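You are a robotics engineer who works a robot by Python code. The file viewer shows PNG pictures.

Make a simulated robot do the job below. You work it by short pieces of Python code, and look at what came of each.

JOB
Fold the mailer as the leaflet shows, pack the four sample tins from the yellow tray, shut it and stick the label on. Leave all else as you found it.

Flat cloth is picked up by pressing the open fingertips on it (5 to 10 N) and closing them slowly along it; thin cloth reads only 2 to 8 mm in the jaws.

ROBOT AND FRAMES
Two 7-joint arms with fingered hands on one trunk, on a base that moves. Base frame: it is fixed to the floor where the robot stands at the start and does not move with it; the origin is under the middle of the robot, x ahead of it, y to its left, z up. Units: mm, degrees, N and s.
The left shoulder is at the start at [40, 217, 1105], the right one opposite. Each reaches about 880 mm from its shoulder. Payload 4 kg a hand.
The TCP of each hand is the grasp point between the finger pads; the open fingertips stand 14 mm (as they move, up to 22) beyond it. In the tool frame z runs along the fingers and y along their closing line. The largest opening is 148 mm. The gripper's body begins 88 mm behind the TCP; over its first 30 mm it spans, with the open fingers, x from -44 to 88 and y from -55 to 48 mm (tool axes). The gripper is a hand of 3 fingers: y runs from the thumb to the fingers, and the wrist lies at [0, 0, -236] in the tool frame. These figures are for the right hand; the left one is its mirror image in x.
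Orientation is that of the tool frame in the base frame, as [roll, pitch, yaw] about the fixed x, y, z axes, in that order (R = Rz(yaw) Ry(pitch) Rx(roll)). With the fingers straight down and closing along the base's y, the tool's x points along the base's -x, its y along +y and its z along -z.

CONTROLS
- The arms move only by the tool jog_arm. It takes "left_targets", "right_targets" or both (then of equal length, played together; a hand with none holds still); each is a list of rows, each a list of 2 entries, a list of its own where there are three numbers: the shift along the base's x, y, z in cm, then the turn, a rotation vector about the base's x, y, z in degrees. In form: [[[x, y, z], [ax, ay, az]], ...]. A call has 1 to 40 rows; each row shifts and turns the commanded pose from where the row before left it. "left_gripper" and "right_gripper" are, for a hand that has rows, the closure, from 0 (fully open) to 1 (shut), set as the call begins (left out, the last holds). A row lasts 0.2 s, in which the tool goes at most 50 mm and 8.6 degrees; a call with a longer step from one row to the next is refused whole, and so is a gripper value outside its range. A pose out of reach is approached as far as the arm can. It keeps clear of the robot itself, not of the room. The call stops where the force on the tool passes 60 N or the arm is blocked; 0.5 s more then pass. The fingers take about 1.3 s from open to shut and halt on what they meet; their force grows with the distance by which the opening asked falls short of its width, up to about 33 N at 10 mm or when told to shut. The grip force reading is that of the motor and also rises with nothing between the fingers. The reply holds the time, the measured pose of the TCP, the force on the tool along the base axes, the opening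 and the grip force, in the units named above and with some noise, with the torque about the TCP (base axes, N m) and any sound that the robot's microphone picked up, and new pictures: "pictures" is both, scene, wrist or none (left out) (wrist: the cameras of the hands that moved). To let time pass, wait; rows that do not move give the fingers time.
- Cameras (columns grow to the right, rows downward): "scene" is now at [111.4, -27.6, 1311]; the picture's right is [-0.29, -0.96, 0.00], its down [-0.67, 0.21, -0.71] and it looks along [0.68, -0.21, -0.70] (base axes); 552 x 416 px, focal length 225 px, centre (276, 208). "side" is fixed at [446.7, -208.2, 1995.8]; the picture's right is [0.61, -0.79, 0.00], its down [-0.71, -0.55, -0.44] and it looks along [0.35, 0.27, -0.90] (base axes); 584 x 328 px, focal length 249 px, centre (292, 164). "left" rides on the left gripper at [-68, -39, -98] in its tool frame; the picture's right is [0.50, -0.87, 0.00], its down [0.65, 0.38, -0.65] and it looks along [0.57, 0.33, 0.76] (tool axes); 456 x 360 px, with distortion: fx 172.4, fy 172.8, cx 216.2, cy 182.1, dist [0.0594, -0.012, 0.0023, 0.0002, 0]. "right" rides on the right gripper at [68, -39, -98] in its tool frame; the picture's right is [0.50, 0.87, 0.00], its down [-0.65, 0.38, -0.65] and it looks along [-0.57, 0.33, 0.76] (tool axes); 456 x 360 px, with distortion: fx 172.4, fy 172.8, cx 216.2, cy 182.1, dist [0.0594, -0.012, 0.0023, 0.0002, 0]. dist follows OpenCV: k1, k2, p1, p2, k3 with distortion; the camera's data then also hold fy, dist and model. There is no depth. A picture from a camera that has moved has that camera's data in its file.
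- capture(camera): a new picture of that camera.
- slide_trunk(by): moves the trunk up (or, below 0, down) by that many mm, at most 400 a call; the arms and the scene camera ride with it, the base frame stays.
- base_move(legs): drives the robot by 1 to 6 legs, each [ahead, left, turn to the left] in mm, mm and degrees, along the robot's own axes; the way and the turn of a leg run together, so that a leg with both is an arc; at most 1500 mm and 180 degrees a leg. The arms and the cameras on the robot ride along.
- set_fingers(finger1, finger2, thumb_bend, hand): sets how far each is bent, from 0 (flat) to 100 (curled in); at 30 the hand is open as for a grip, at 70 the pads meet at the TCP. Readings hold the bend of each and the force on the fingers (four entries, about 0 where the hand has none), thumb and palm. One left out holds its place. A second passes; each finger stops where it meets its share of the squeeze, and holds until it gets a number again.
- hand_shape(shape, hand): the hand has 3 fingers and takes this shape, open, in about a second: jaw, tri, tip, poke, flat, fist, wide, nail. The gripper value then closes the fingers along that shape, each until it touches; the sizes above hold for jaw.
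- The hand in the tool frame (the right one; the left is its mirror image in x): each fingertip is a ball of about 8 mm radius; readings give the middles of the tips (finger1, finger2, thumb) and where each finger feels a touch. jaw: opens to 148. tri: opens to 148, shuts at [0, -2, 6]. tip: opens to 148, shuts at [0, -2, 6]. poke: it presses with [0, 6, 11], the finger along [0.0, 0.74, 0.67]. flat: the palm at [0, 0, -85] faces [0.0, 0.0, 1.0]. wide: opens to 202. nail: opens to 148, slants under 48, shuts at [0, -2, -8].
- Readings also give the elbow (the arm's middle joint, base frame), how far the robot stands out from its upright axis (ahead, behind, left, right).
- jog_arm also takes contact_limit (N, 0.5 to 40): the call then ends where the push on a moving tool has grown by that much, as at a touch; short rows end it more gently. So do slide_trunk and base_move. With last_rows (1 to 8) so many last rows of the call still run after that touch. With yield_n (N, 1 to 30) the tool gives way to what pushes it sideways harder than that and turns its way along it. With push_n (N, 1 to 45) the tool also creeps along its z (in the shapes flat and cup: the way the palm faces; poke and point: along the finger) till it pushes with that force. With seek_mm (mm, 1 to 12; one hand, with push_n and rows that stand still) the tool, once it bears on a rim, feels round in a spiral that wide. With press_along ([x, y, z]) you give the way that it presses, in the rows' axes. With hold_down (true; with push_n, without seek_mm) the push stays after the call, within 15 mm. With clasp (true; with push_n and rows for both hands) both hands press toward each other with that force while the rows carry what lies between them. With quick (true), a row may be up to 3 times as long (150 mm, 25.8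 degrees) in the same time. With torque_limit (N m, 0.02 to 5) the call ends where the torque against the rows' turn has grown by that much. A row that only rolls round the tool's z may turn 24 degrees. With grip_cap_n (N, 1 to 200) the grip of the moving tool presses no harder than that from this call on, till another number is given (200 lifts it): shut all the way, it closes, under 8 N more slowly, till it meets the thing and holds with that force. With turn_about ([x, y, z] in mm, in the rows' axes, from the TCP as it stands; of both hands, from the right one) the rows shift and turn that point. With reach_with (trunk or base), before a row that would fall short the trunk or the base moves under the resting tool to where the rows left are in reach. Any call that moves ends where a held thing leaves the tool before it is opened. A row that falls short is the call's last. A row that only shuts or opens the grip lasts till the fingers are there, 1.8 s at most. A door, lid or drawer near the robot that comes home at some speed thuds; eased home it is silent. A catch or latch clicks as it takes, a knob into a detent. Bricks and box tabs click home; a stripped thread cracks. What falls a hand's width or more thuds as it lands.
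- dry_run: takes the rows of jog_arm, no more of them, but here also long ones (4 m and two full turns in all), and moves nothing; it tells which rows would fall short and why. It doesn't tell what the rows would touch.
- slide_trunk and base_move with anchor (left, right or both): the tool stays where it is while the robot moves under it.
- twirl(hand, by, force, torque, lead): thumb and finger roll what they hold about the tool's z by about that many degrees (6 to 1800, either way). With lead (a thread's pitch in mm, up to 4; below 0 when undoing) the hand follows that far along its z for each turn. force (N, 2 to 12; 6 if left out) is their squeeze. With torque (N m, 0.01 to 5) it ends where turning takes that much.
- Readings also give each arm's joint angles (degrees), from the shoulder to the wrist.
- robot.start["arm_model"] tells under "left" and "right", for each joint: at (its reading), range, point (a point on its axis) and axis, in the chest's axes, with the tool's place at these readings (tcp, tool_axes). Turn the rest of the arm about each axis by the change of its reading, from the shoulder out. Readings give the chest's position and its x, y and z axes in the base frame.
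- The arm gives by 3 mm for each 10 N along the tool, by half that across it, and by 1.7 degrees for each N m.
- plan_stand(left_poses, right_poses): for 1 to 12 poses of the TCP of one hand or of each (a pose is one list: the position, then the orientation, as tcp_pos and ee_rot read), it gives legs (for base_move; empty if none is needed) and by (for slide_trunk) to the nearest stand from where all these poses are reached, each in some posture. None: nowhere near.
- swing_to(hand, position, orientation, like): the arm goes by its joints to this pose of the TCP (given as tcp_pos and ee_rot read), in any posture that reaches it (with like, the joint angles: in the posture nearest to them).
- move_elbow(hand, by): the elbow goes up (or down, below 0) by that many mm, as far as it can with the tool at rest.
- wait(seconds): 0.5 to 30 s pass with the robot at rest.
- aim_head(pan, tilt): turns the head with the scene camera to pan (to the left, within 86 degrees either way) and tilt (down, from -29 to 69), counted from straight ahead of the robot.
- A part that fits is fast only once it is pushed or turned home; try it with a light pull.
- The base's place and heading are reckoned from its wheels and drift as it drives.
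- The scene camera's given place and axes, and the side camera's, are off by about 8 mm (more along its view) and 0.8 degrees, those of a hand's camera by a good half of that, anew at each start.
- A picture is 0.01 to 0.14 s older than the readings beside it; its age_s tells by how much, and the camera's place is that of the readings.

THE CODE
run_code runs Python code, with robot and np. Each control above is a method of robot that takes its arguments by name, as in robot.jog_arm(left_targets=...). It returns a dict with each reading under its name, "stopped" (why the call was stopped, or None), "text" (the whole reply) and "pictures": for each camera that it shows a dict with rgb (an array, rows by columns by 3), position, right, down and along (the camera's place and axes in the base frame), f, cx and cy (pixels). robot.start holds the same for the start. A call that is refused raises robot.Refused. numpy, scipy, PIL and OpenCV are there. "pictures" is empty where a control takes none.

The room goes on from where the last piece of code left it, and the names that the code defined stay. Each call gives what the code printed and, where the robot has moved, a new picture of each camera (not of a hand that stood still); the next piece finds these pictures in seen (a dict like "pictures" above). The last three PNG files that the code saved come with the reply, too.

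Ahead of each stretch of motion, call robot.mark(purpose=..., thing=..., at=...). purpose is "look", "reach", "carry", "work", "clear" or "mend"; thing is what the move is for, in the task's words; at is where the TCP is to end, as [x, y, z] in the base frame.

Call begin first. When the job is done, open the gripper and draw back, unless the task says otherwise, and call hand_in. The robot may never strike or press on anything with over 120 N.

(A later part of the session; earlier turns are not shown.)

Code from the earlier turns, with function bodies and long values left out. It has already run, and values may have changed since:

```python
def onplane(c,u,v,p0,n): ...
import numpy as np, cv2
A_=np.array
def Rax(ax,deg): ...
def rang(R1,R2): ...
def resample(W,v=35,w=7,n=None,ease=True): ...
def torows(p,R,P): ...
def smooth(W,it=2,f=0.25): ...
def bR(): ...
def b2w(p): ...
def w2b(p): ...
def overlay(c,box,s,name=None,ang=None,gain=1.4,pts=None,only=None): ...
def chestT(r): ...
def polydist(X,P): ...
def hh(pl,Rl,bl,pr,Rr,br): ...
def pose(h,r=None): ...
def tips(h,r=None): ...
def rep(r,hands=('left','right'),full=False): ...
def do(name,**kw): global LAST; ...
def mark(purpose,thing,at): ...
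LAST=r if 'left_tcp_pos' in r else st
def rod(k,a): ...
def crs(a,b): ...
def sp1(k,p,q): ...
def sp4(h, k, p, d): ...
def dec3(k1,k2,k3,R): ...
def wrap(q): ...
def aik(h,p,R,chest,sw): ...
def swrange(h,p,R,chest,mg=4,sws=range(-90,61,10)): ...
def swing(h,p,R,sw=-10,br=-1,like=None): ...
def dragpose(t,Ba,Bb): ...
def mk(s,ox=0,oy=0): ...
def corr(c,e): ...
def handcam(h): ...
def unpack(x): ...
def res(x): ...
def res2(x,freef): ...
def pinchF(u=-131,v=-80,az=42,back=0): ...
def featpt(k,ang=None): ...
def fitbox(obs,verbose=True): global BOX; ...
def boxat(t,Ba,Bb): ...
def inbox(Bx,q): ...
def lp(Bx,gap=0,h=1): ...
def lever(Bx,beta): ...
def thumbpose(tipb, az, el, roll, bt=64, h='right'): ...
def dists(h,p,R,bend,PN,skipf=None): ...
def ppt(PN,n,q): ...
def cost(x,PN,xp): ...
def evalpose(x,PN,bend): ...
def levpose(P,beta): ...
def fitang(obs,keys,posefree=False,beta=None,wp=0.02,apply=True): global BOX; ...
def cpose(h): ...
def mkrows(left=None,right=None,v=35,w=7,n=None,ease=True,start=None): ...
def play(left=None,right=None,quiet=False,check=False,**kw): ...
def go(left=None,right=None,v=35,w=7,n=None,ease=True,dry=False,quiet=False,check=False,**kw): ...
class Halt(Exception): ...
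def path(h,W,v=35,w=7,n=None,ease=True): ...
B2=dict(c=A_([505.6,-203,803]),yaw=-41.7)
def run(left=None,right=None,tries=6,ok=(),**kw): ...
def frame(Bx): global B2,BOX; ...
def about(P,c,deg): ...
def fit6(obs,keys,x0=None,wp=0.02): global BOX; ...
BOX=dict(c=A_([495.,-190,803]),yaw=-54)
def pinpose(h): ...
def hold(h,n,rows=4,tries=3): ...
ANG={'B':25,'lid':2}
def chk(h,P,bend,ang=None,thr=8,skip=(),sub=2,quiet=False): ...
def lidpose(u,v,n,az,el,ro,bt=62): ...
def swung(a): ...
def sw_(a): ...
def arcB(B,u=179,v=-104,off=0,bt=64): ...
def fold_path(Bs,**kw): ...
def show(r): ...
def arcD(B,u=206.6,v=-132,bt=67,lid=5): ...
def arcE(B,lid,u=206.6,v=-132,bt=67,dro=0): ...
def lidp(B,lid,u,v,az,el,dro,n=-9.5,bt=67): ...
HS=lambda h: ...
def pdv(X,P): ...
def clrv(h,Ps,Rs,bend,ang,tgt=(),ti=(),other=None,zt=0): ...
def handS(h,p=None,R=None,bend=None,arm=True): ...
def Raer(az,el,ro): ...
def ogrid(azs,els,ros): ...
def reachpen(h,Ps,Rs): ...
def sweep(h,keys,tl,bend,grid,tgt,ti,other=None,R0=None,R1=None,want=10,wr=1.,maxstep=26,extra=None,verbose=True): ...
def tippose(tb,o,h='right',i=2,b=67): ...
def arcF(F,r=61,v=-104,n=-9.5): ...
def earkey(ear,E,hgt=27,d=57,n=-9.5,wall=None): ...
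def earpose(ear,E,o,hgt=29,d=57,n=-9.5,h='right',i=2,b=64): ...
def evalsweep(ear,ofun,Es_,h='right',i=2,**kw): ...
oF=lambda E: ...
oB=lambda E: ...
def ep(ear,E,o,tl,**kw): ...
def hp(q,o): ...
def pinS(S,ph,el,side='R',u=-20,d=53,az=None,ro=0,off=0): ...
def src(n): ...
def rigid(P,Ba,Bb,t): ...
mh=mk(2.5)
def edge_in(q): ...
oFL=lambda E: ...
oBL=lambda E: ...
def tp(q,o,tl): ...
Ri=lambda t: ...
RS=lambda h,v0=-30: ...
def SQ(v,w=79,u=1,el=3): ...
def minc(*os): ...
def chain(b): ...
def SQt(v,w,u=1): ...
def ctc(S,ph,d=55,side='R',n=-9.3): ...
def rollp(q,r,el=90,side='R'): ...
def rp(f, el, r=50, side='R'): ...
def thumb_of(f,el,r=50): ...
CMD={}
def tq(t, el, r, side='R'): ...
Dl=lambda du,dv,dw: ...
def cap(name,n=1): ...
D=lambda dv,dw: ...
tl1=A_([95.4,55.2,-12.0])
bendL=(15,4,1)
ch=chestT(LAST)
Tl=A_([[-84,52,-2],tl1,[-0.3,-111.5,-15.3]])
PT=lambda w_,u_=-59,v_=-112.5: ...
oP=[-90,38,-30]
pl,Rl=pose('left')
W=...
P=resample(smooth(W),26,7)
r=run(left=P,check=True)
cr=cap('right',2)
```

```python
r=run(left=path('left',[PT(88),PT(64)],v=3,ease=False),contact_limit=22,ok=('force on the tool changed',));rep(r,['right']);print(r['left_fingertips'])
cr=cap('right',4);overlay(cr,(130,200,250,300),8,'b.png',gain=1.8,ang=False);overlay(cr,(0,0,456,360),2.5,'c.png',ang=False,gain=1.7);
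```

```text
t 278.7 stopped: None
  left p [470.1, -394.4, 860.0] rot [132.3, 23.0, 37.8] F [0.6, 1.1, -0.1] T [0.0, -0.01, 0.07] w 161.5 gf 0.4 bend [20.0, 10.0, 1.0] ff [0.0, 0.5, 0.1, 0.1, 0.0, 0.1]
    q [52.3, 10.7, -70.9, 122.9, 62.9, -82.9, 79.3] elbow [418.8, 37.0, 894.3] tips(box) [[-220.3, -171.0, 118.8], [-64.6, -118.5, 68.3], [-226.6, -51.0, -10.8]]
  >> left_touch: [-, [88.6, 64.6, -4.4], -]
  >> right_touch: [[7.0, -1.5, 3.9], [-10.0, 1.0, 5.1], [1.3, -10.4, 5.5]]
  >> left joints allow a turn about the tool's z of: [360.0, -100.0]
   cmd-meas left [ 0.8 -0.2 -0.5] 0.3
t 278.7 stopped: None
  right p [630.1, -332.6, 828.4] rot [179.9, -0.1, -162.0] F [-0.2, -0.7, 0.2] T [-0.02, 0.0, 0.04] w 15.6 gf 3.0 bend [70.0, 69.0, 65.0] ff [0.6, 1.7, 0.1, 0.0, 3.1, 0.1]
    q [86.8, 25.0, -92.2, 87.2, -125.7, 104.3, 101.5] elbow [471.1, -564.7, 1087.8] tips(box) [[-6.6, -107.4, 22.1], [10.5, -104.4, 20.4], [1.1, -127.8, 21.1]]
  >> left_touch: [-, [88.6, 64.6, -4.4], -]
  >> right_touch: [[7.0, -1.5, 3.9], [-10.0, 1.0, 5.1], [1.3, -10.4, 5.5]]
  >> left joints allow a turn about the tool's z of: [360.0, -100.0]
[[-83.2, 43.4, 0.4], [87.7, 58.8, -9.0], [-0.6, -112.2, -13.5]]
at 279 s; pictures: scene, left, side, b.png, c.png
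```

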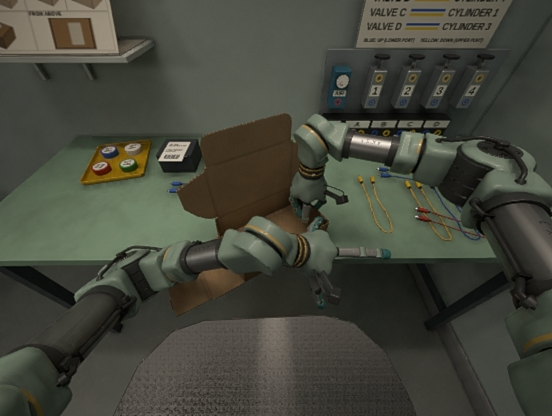

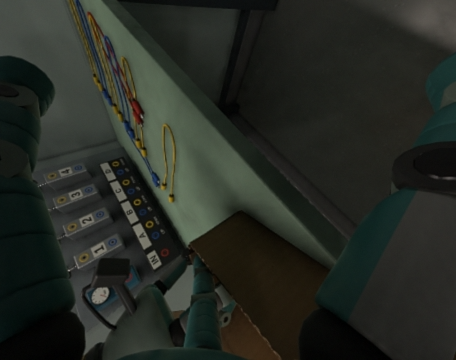

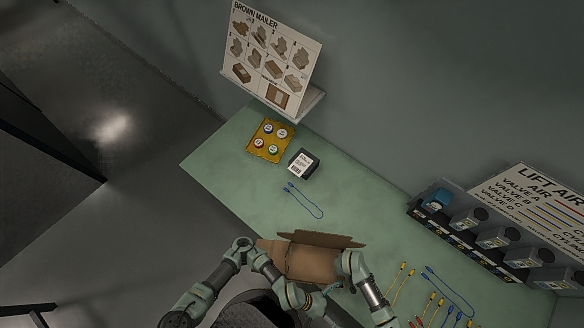

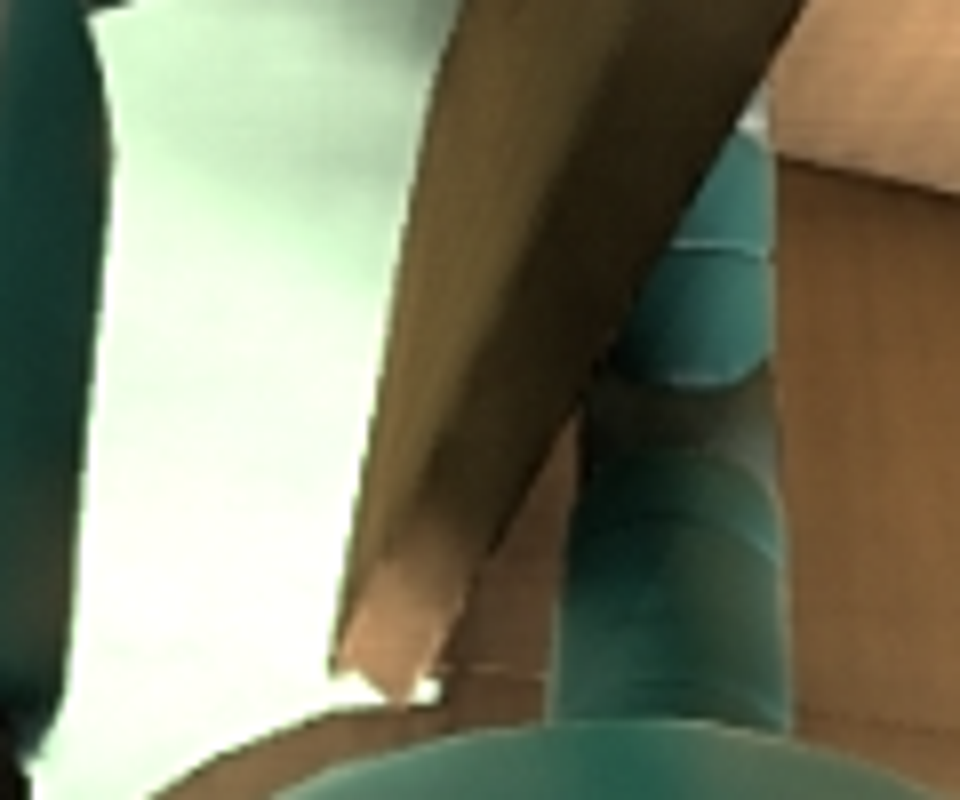

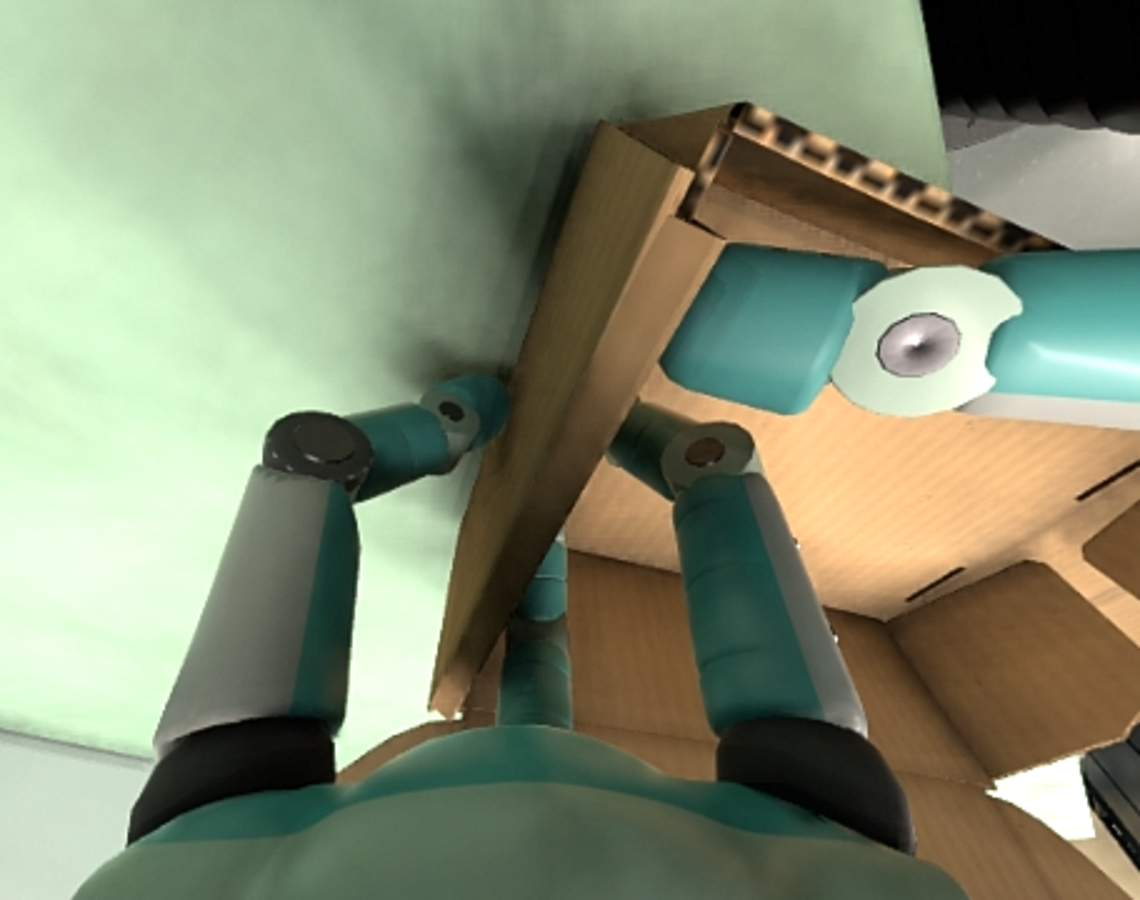

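```python
cs=cap('scene',4);cd_=cap('side',4);cl=cap('left',3)
piv=b2w([1,-116,0]);Q=Rax([0,0,1],15);frame(dict(c=piv+Q@(B2['c']-piv),yaw=B2['yaw']+15));ANG['F']=85
overlay(cs,(150,100,370,320),5.2,'a.png');overlay(cd_,(245,205,385,328),8,'b.png');overlay(cr,(0,0,456,360),2.5,'c.png',gain=1.7);print(B2)
```

```text
{'c': array([ 567. , -239.7,  803. ]), 'yaw': np.float64(32.97513424527209)}
at 279 s; pictures: a.png, b.png, c.png
```

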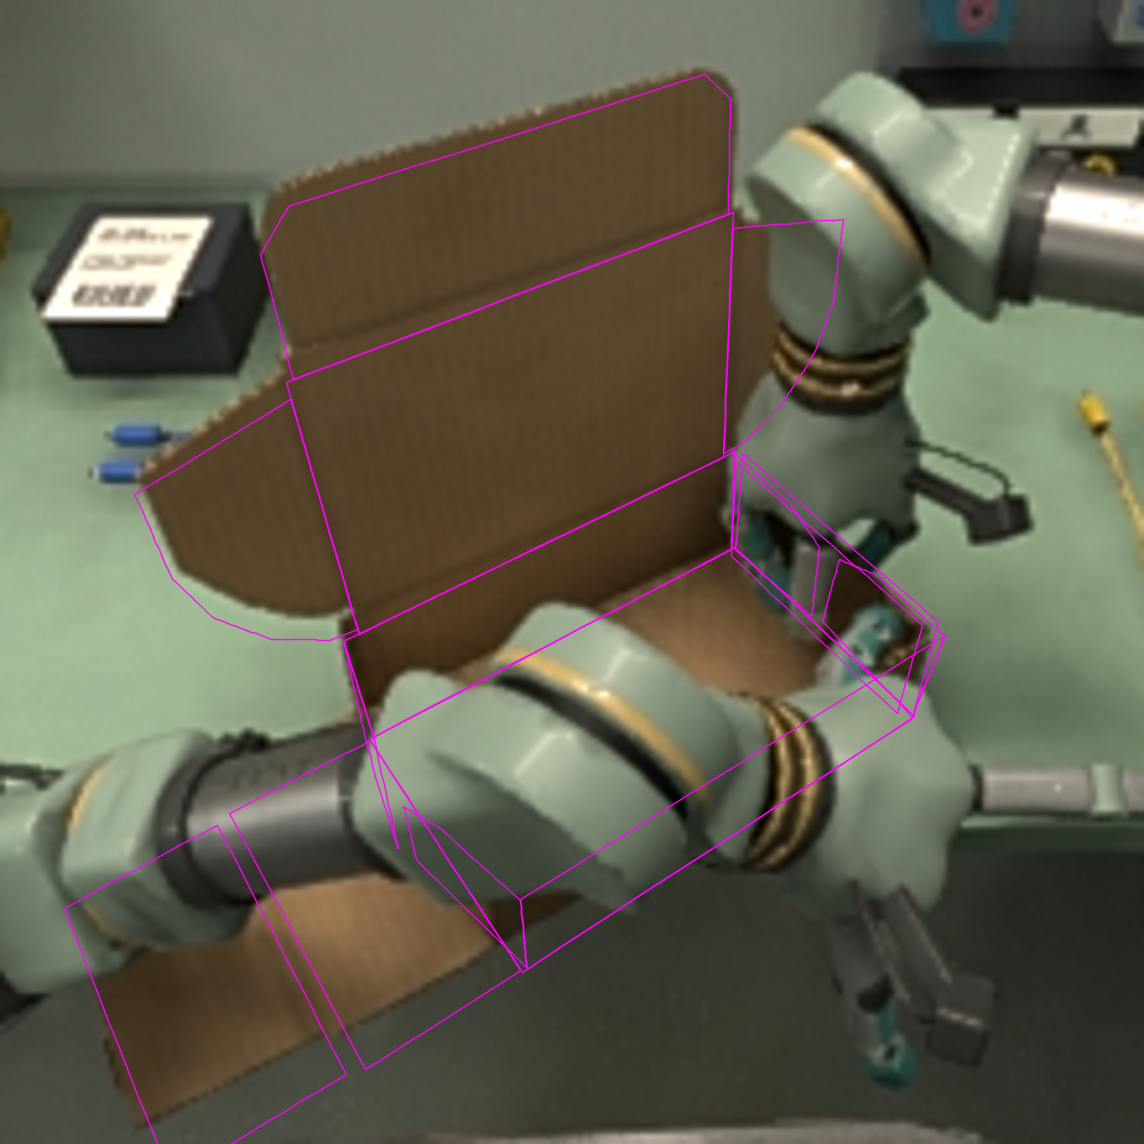

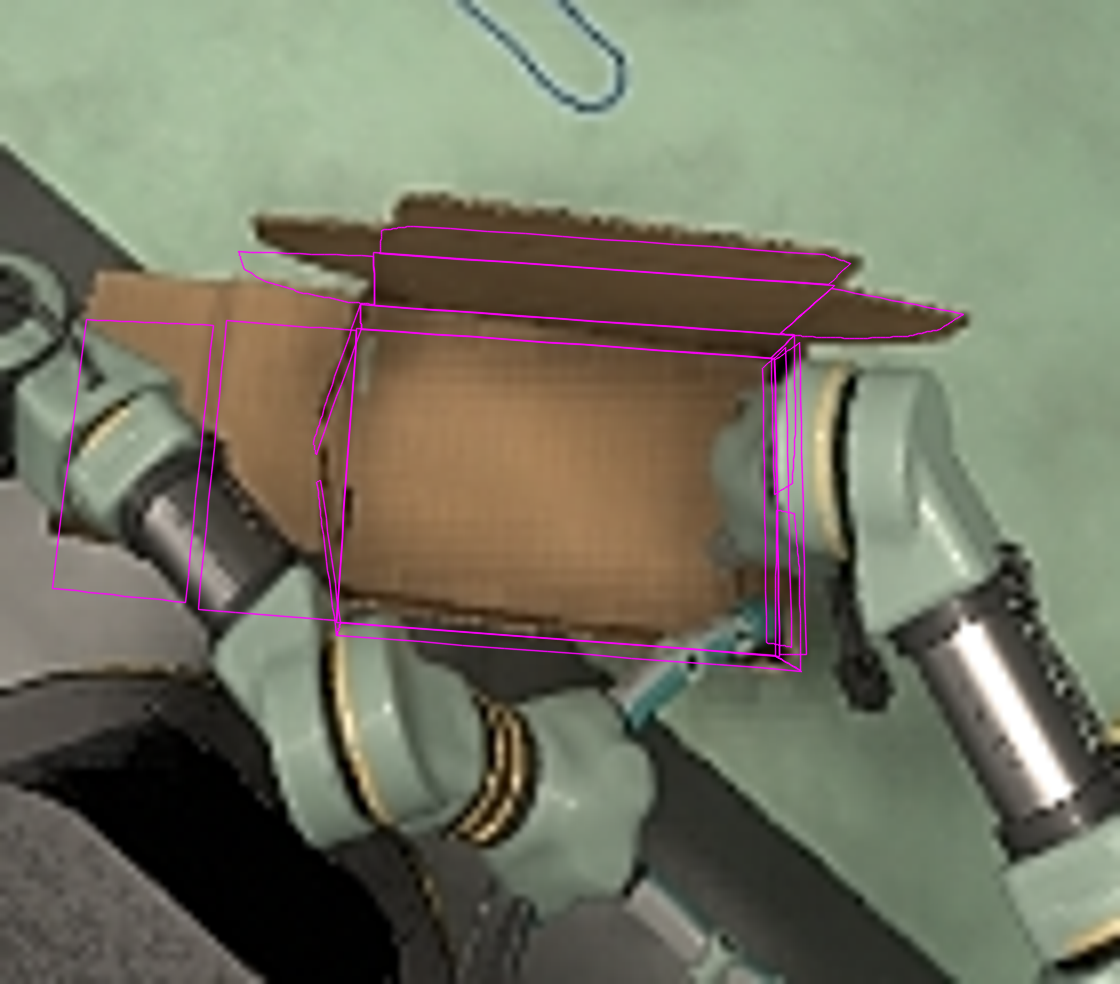

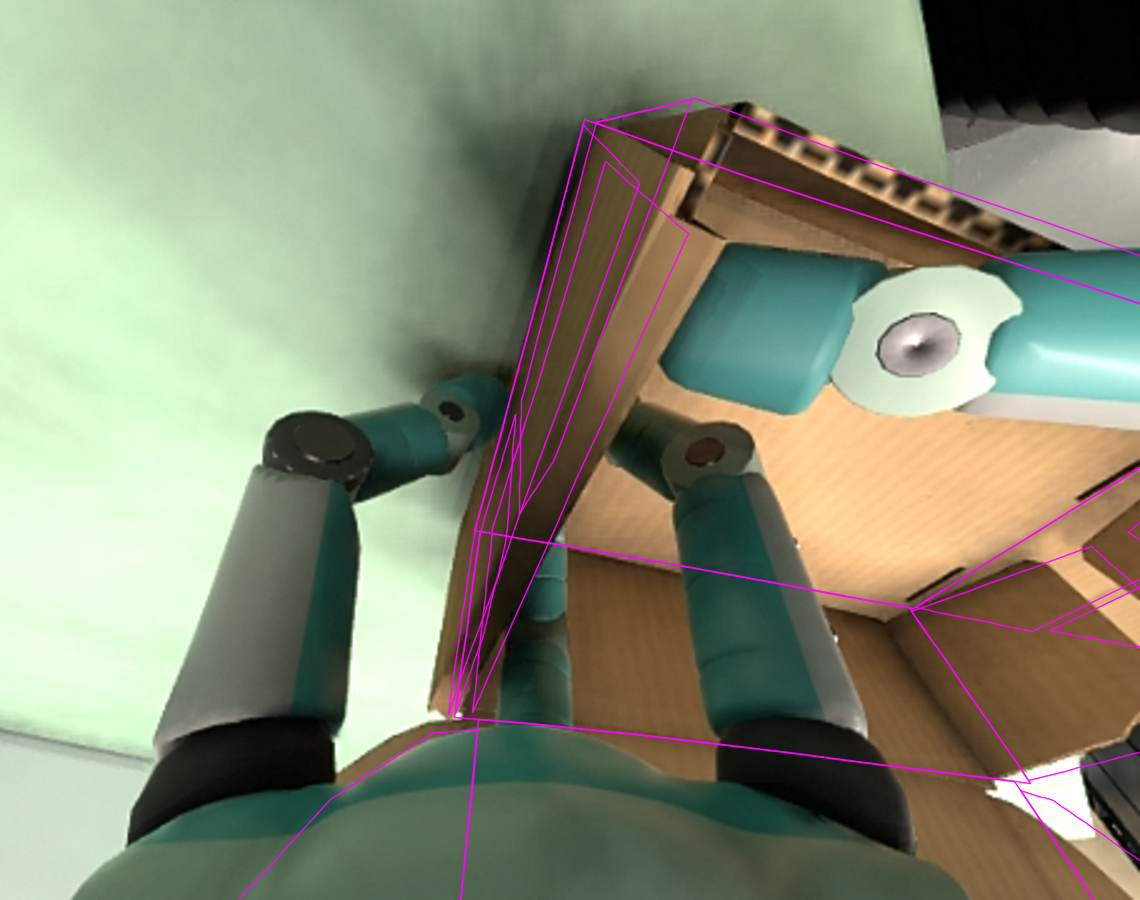

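```python
ms=mk(5.2,150,100);md=mk(8,245,205)
obs=[(cs,ms,{'T_L':(283,188),'T_R':(705,66),'I_FL':(140,1128),'Df_L':(138,478)}),
     (cd_,md,{'I_BL':(100,269),'Df_L':(252,217),'Df_R':(970,317),'I_FL':(50,529)}),
     (cr,mh,{'C_FR':(606,123),'Ft_R':(740,110),'C_BL':(888,618),'St_FR':(688,170),'St_BR':(434,708),'Si_BL':(963,569),'So_BL':(907,600),'Si_FL':(1078,498)})]
x=fitang(obs,['F','B','lid'],posefree=True);frame(BOX);print(BOX,w2b(tips('right')),w2b(tips('left')),edge_in([0,0]))
overlay(cr,(0,0,456,360),2.5,'c.png',gain=1.7);overlay(cr,(230,20,350,120),10,'b.png',gain=1.7,ang=False);
```

```text
{'F': 85.7, 'B': 99.3, 'lid': -16.5} dpose [ 5.6  3.2 -3.8  0. ] rms 1.33
{'c': array([ 572.6, -236.5,  803. ]), 'yaw': np.float64(29.137305845990188)} [[  -3.4 -105.8   22.1]
 [  14.  -106.1   20.4]
 [   0.2 -127.3   21.1]] [[-225.4 -126.8  118.8]
 [ -62.5 -105.5   68.3]
 [-208.4   -7.9  -10.8]] 61.900103730015076
at 279 s; pictures: c.png, b.png
```

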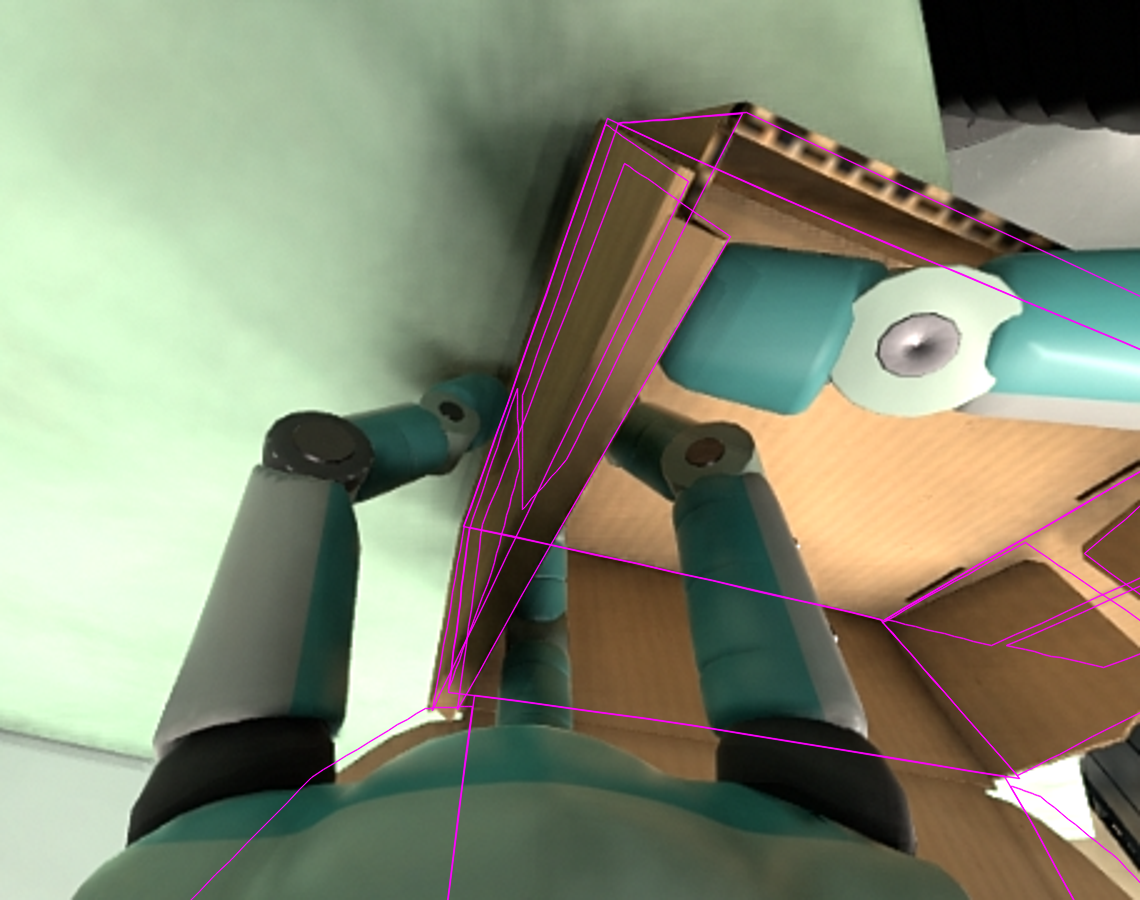

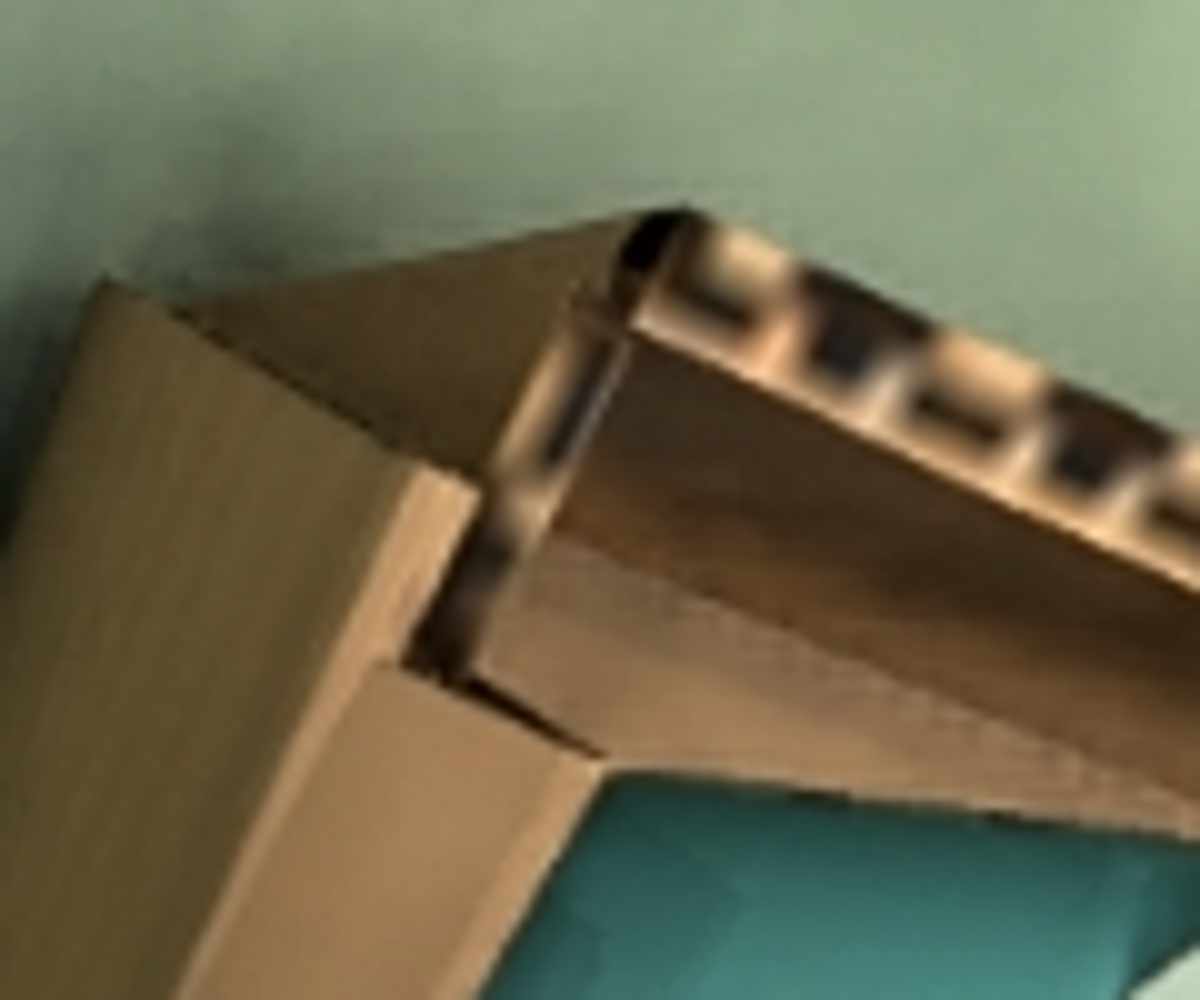

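```python
ANG.update({'B':87,'lid':-1})
pl,Rl=pose('left');print('left touch',w2b(pl+Rl@A_([88.6,64.6,-4.4])))
pr,Rr=pose('right');print('right touches',[w2b(pr+Rr@A_(t)).round(1) for t in LAST['right_touch']])
m10=mk(10,230,20)
def vw(q,vs): 
    return [w2b(onplane(cr,*q,b2w([0,v_,0]),bR()[:,1])).round(1).tolist() for v_ in vs]
print('outer wall top outer corner',vw(m10(418,460),(-121.5,-120.75,-120)))
print('outer wall top inner corner',vw(m10(482,490),(-119,-118.25,-117.5)))
print('outer wall bottom corner',vw(m10(106,275),(-121.5,-120.75,-120)))
print('strip outer corner',vw(m10(372,662),(-121,-120,-119)))
print('inner wall top inner corner',vw(m10(606,760),(-113,-112,-111,-110)))
print('F top outer corner',vw(m10(690,205),(-118,-117,-116)))
print('ear top outer',vw(m10(572,290),(-119,-118.25,-117.5)))
print(w2b(cr['position']))
m8=mk(8,130,200)
print('far end', [w2b(onplane(cr,*m8(*q),b2w([u_,0,0]),bR()[:,0])).round(1).tolist() for q,u_ in (((333,675),75.3),((358,676),72),((400,706),72),((440,672),76))])
```

```text
left touch [ -60.1 -112.5   69.1]
right touches [array([  -3.7, -112. ,   21.5]), array([  13.4, -112.9,   20.3]), array([   0.2, -121.9,   19.9])]
outer wall top outer corner [[-76.3, -121.5, 76.4], [-76.2, -120.8, 73.8], [-76.1, -120.0, 71.3]]
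outer wall top inner corner [[-76.2, -119.0, 74.5], [-76.1, -118.2, 72.2], [-76.0, -117.5, 70.0]]
outer wall bottom corner [[-75.9, -121.5, 6.8], [-75.8, -120.8, 1.0], [-75.7, -120.0, -4.9]]
strip outer corner [[-72.3, -121.0, 78.6], [-71.9, -120.0, 75.5], [-71.6, -119.0, 72.4]]
inner wall top inner corner [[-72.0, -113.0, 76.6], [-71.8, -112.0, 74.4], [-71.5, -111.0, 72.3], [-71.3, -110.0, 70.1]]
F top outer corner [[-82.4, -118.0, 75.9], [-82.7, -117.0, 73.2], [-82.9, -116.0, 70.4]]
ear top outer [[-80.4, -119.0, 73.9], [-80.5, -118.2, 71.6], [-80.6, -117.5, 69.3]]
[ -77.8 -137.1  128.9]
far end [[75.3, -120.3, 75.3], [72.0, -118.3, 76.3], [72.0, -113.9, 78.4], [76.0, -109.7, 73.7]]
at 279 s; pictures: none, as the robot has not moved
```

```python
pl,Rl=pose('left');CMD['left']=(pl,Rl);tl1=A_([94,57.,-11.5])
PT=lambda w_,u_=-59,v_=-117.:(b2w([u_,v_,w_])-Rl@tl1,Rl)
PL=resample([(pl,Rl),(pl+bR()@[0,3,12],Rl),PT(97,v_=-106),PT(96),PT(90)],8,7,ease=False);n=len(PL)
pr,Rr=cpose('right');Rn=Raer(90,90,0);c0=pr+Rr@A_([0,-5,4.])
PR=resample([(pr,Rr),(c0+[0,0,-3]-Rn@A_([0,-5,4.]),Rn)],5,3,4,False);PR+=[PR[-1]]*(n-4)
print(n,[hh(*a,(20,4,1),*b_,(71,71,63))[0] for a,b_ in zip(PL,PR)])
mark('mend','mailer right inner wall',PT(84)[0])
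r=run(left=PL,right=PR,check=True,right_gripper=1.0,grip_cap_n=8);print(r['left_fingertips'])
cr=cap('right',2);overlay(cr,(0,0,456,360),2.5,'c.png',only=('base','F','B','SR','IR'),gain=1.7,pts=[tips('left')[1],tips('left')[1]-[0,0,14]]);
```

```text
7 [14, 11, 12, 12, 15, 18, 18]
t 280.8 stopped: None
  left p [476.5, -408.0, 883.7] rot [132.2, 23.0, 37.5] F [-0.8, 0.3, 0.4] T [-0.01, -0.03, 0.01] w 161.5 gf 0.0 bend [20.0, 4.0, 1.0] ff [0.1, 0.0, 0.0, 0.0, 0.1, 0.1]
    q [56.2, 8.1, -70.2, 121.2, 66.1, -84.5, 81.3] elbow [436.0, 21.5, 916.2] tips(box) [[-226.6, -141.4, 142.6], [-57.2, -115.5, 87.6], [-209.0, -22.8, 12.8]]
  right p [630.1, -333.6, 827.9] rot [179.9, -0.3, -151.0] F [-1.3, -0.7, 4.5] T [-0.03, -0.01, -0.03] w 15.6 gf 8.1 bend [71.0, 70.0, 65.0] ff [6.9, 3.5, 0.0, 0.0, 7.5, 0.0]
    q [87.5, 24.9, -93.8, 87.0, -124.1, 102.8, 91.1] elbow [469.2, -559.5, 1090.4] tips(box) [[-2.4, -106.9, 22.3], [11.1, -105.9, 20.9], [2.5, -127.5, 20.1]]
  >> right_touch: [[4.0, 2.2, 3.0], [-4.3, 2.9, 4.0], [0.5, -8.5, 4.7]]
  >> left joints allow a turn about the tool's z of: [360.0, -100.0]
  >> right joints allow a turn about the tool's z of: [100.0, -270.0]
   cmd-meas left [-0.5 -0.8  0.1] 0.3
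   cmd-meas right [-2.5  1.2 -2.4] 0.3
[[-83.2, 43.4, 0.4], [96.0, 54.8, -11.4], [-0.6, -112.2, -13.5]]
at 281 s; pictures: scene, right, left, side, c.png
```

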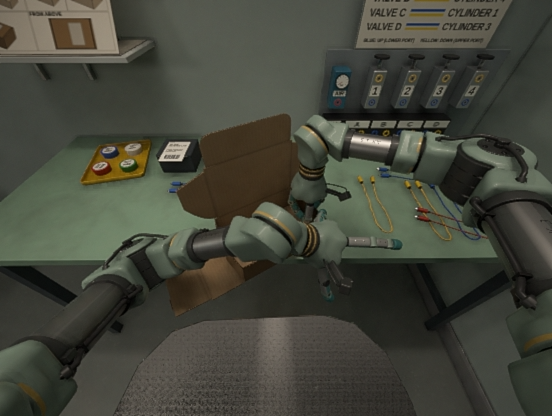

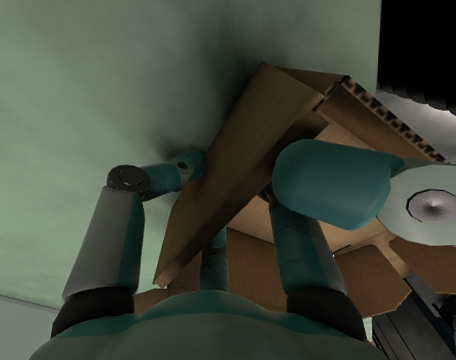

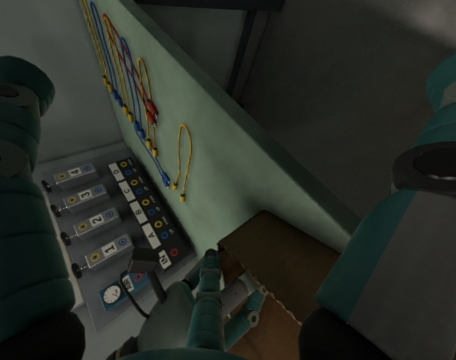

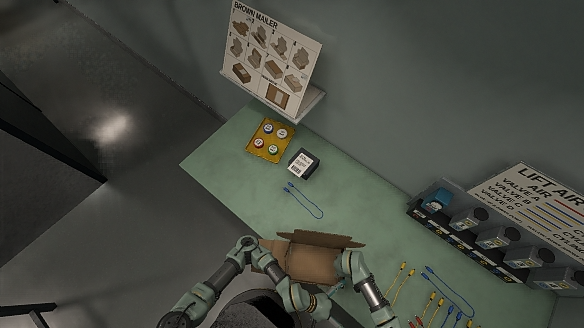

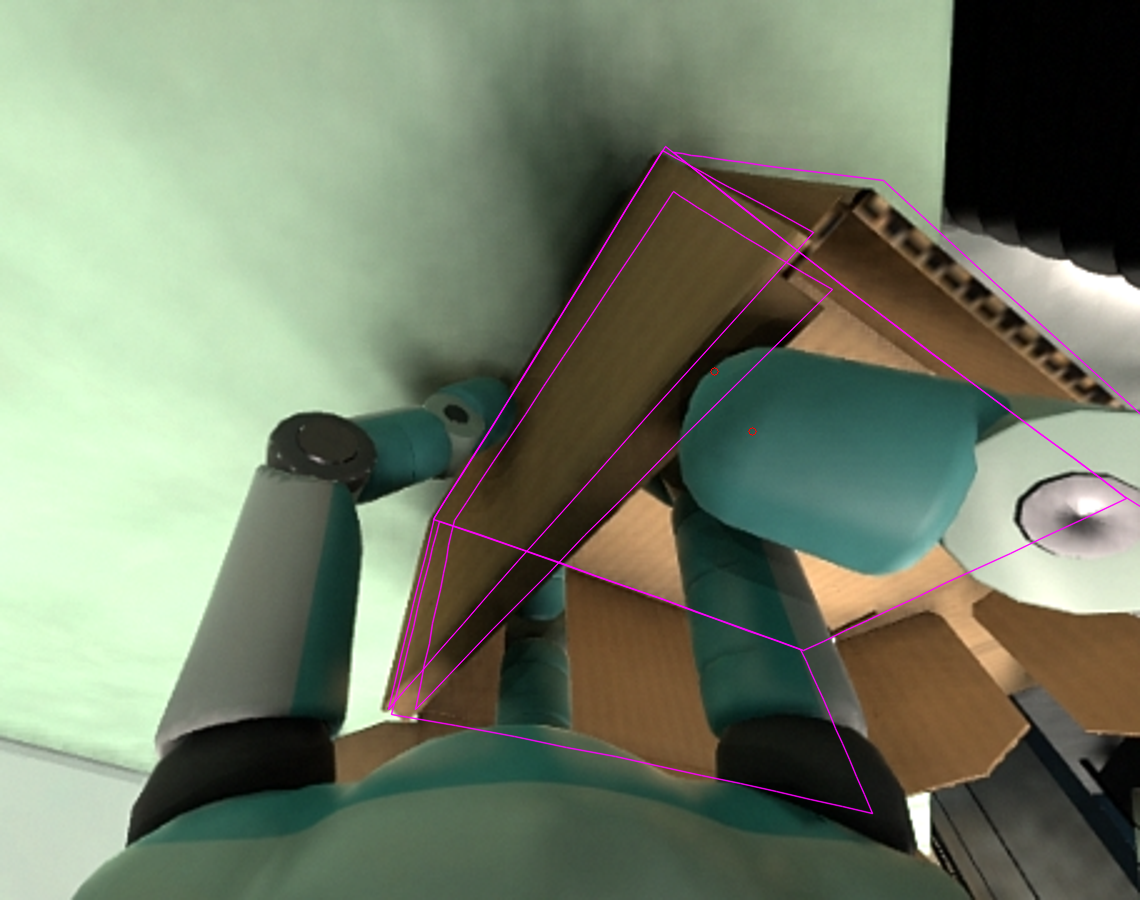

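```python
pc,Rc=cpose('left');Dl=lambda du,dv,dw:(pc+bR()@A_([du,dv,dw]),Rc)
mark('work','mailer right inner wall',Dl(0,-2,-14)[0])
r=run(left=[Dl(0,-2.5,-1),Dl(0,-2.5,-4),Dl(0,-2.5,-7),Dl(0,-2.5,-10),Dl(0,-2.5,-10)]);print(r['left_fingertips'],r['right_force'])
pl,Rl=pose('left');print(w2b(pl+Rl@A_(r['left_touch'][1])) if r.get('left_touch') and r['left_touch'][1] else None)
```

```text
t 282.3 stopped: None
  left p [478.0, -410.1, 875.6] rot [131.9, 22.2, 37.3] F [-0.1, -1.0, 4.8] T [0.22, -0.41, -0.09] w 161.5 gf 2.0 bend [20.0, 4.0, 1.0] ff [0.1, 4.2, 0.1, 0.0, 0.0, 0.0]
    q [55.2, 7.9, -70.8, 120.5, 64.4, -83.7, 79.9] elbow [433.7, 18.6, 909.1] tips(box) [[-227.3, -143.8, 133.7], [-57.0, -118.8, 82.3], [-207.6, -25.5, 3.9]]
  >> left_touch: [-, [96.4, 51.5, -12.1], -]
  >> right_touch: [[3.8, 1.4, 2.8], [-5.0, 2.6, 3.8], [-0.7, -9.1, 5.5]]
  >> left joints allow a turn about the tool's z of: [360.0, -100.0]
   cmd-meas left [-0.8 -0.9 -1.8] 0.9
[[-83.2, 43.4, 0.4], [95.5, 56.0, -11.6], [-0.6, -112.2, -13.5]] [-0.3, -0.7, 3.3]
[ -57.8 -115.5   79.1]
at 282 s; pictures: scene, left, side
```

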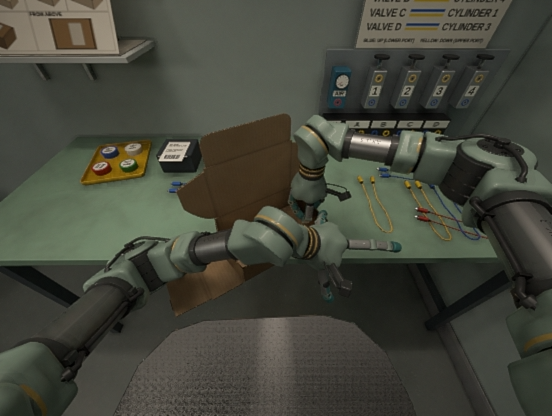

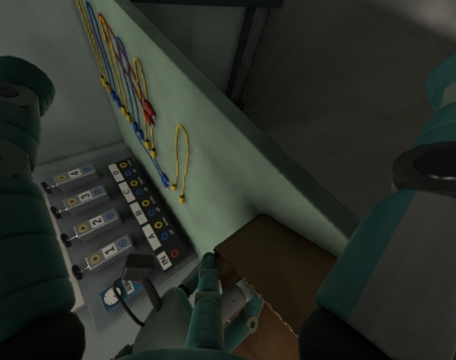

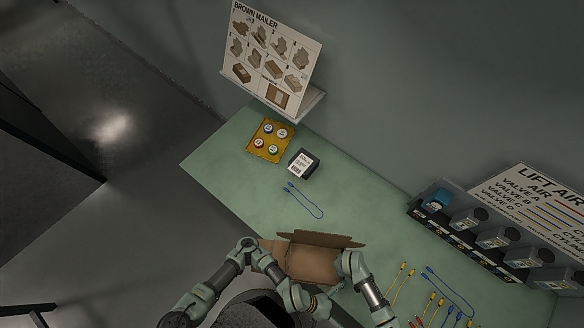

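```python
def tinfo(r,h='left',i=1):
    p,R=pose(h);t=r.get(h+'_touch');print('tip',w2b(tips(h)[i]).round(1),'touch',w2b(p+R@A_(t[i])).round(1) if t and t[i] else None,r[h+'_fingertips'][i])
r=run(left=[Dl(0,-2,-13),Dl(0,-1.3,-16),Dl(0,-0.8,-18.5),Dl(0,-0.8,-18.5)]);tinfo(r)
t=w2b(tips('left')[1])
if 'click' not in r['text'].lower() and -121<t[1]<-116 and t[2]>78:
    dv=-0.8+1.5+np.clip(-118.3-t[1],-1,1.5)
    r=run(left=[Dl(0,(dv-0.8)/2,-21.5),Dl(0,dv,-24.5),Dl(0,dv,-27),Dl(0,dv,-27),Dl(0,dv,-27)]);tinfo(r)
rep(r,['right'])
cr=cap('right',4);overlay(cr,(130,200,250,300),8,'b.png',gain=1.8,ang=False);overlay(cr,(0,0,456,360),2.5,'c.png',ang=False,gain=1.7);
```

```text
t 283.7 stopped: None
  left p [475.4, -411.4, 868.8] rot [131.4, 21.1, 37.0] F [-1.4, 0.4, 8.7] T [0.34, -0.8, 0.05] w 161.5 gf 2.9 bend [20.0, 2.0, 1.0] ff [0.1, 6.8, 0.0, 0.0, 0.0, 0.1]
    q [54.2, 8.0, -71.4, 120.5, 62.6, -83.4, 79.0] elbow [429.1, 19.6, 900.0] tips(box) [[-231.5, -143.2, 125.9], [-58.3, -120.1, 82.8], [-209.0, -25.7, -4.2]]
  >> left_touch: [-, [95.7, 55.1, -14.0], -]
  >> right_touch: [[3.5, 0.9, 2.9], [-4.3, 3.7, 3.8], [-0.2, -9.7, 5.3]]
  >> left joints allow a turn about the tool's z of: [360.0, -100.0]
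   cmd-meas left [ 0.9  1.9 -3.5] 2.1
tip [ -58.3 -120.1   82.8] touch [ -60.  -116.4   78.5] [95.3, 61.0, -14.0]
t 285.2 stopped: None
  left p [475.3, -407.8, 860.8] rot [131.3, 20.9, 36.9] F [-2.1, -3.2, 8.4] T [0.36, -0.93, -0.04] w 161.5 gf 4.3 bend [20.0, 0.0, 1.0] ff [0.0, 8.2, 0.0, 0.0, 0.1, 0.1]
    q [53.1, 8.6, -71.8, 120.7, 61.3, -82.8, 78.1] elbow [425.6, 23.5, 897.1] tips(box) [[-230.0, -139.8, 117.7], [-56.2, -119.4, 82.9], [-206.9, -22.5, -12.4]]
  >> left_mean force: [-1.62, -1.46, 9.74]
  >> left_touch: [-, [92.7, 62.4, -18.5], -]
  >> right_mean force: [-0.14, 0.09, 3.64]
  >> right_touch: [[3.7, 1.9, 2.4], -, [-0.7, -8.8, 5.2]]
  >> left joints allow a turn about the tool's z of: [360.0, -110.0]
   cmd-meas left [-0.4  0.9 -4. ] 2.4
tip [ -56.2 -119.4   82.9] touch [ -58.  -114.7   79.9] [92.7, 68.0, -16.9]
t 285.2 stopped: None
  right p [629.8, -333.2, 827.7] rot [-180.0, -0.2, -151.0] F [-0.4, 0.2, 4.0] T [-0.04, 0.0, -0.03] w 15.9 gf 7.9 bend [71.0, 70.0, 65.0] ff [8.9, 0.0, 0.0, 0.1, 8.9, 0.1]
    q [87.4, 24.8, -93.8, 86.7, -124.1, 102.7, 91.0] elbow [470.4, -560.5, 1093.0] tips(box) [[-3.5, -107.6, 21.9], [10.7, -106.4, 21.1], [2.2, -127.6, 19.7]]
  >> left_mean force: [-1.62, -1.46, 9.74]
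  >> left_touch: [-, [92.7, 62.4, -18.5], -]
  >> right_mean force: [-0.14, 0.09, 3.64]
  >> right_touch: [[3.7, 1.9, 2.4], -, [-0.7, -8.8, 5.2]]
  >> left joints allow a turn about the tool's z of: [360.0, -110.0]
at 285 s; pictures: scene, left, side, b.png, c.png
```

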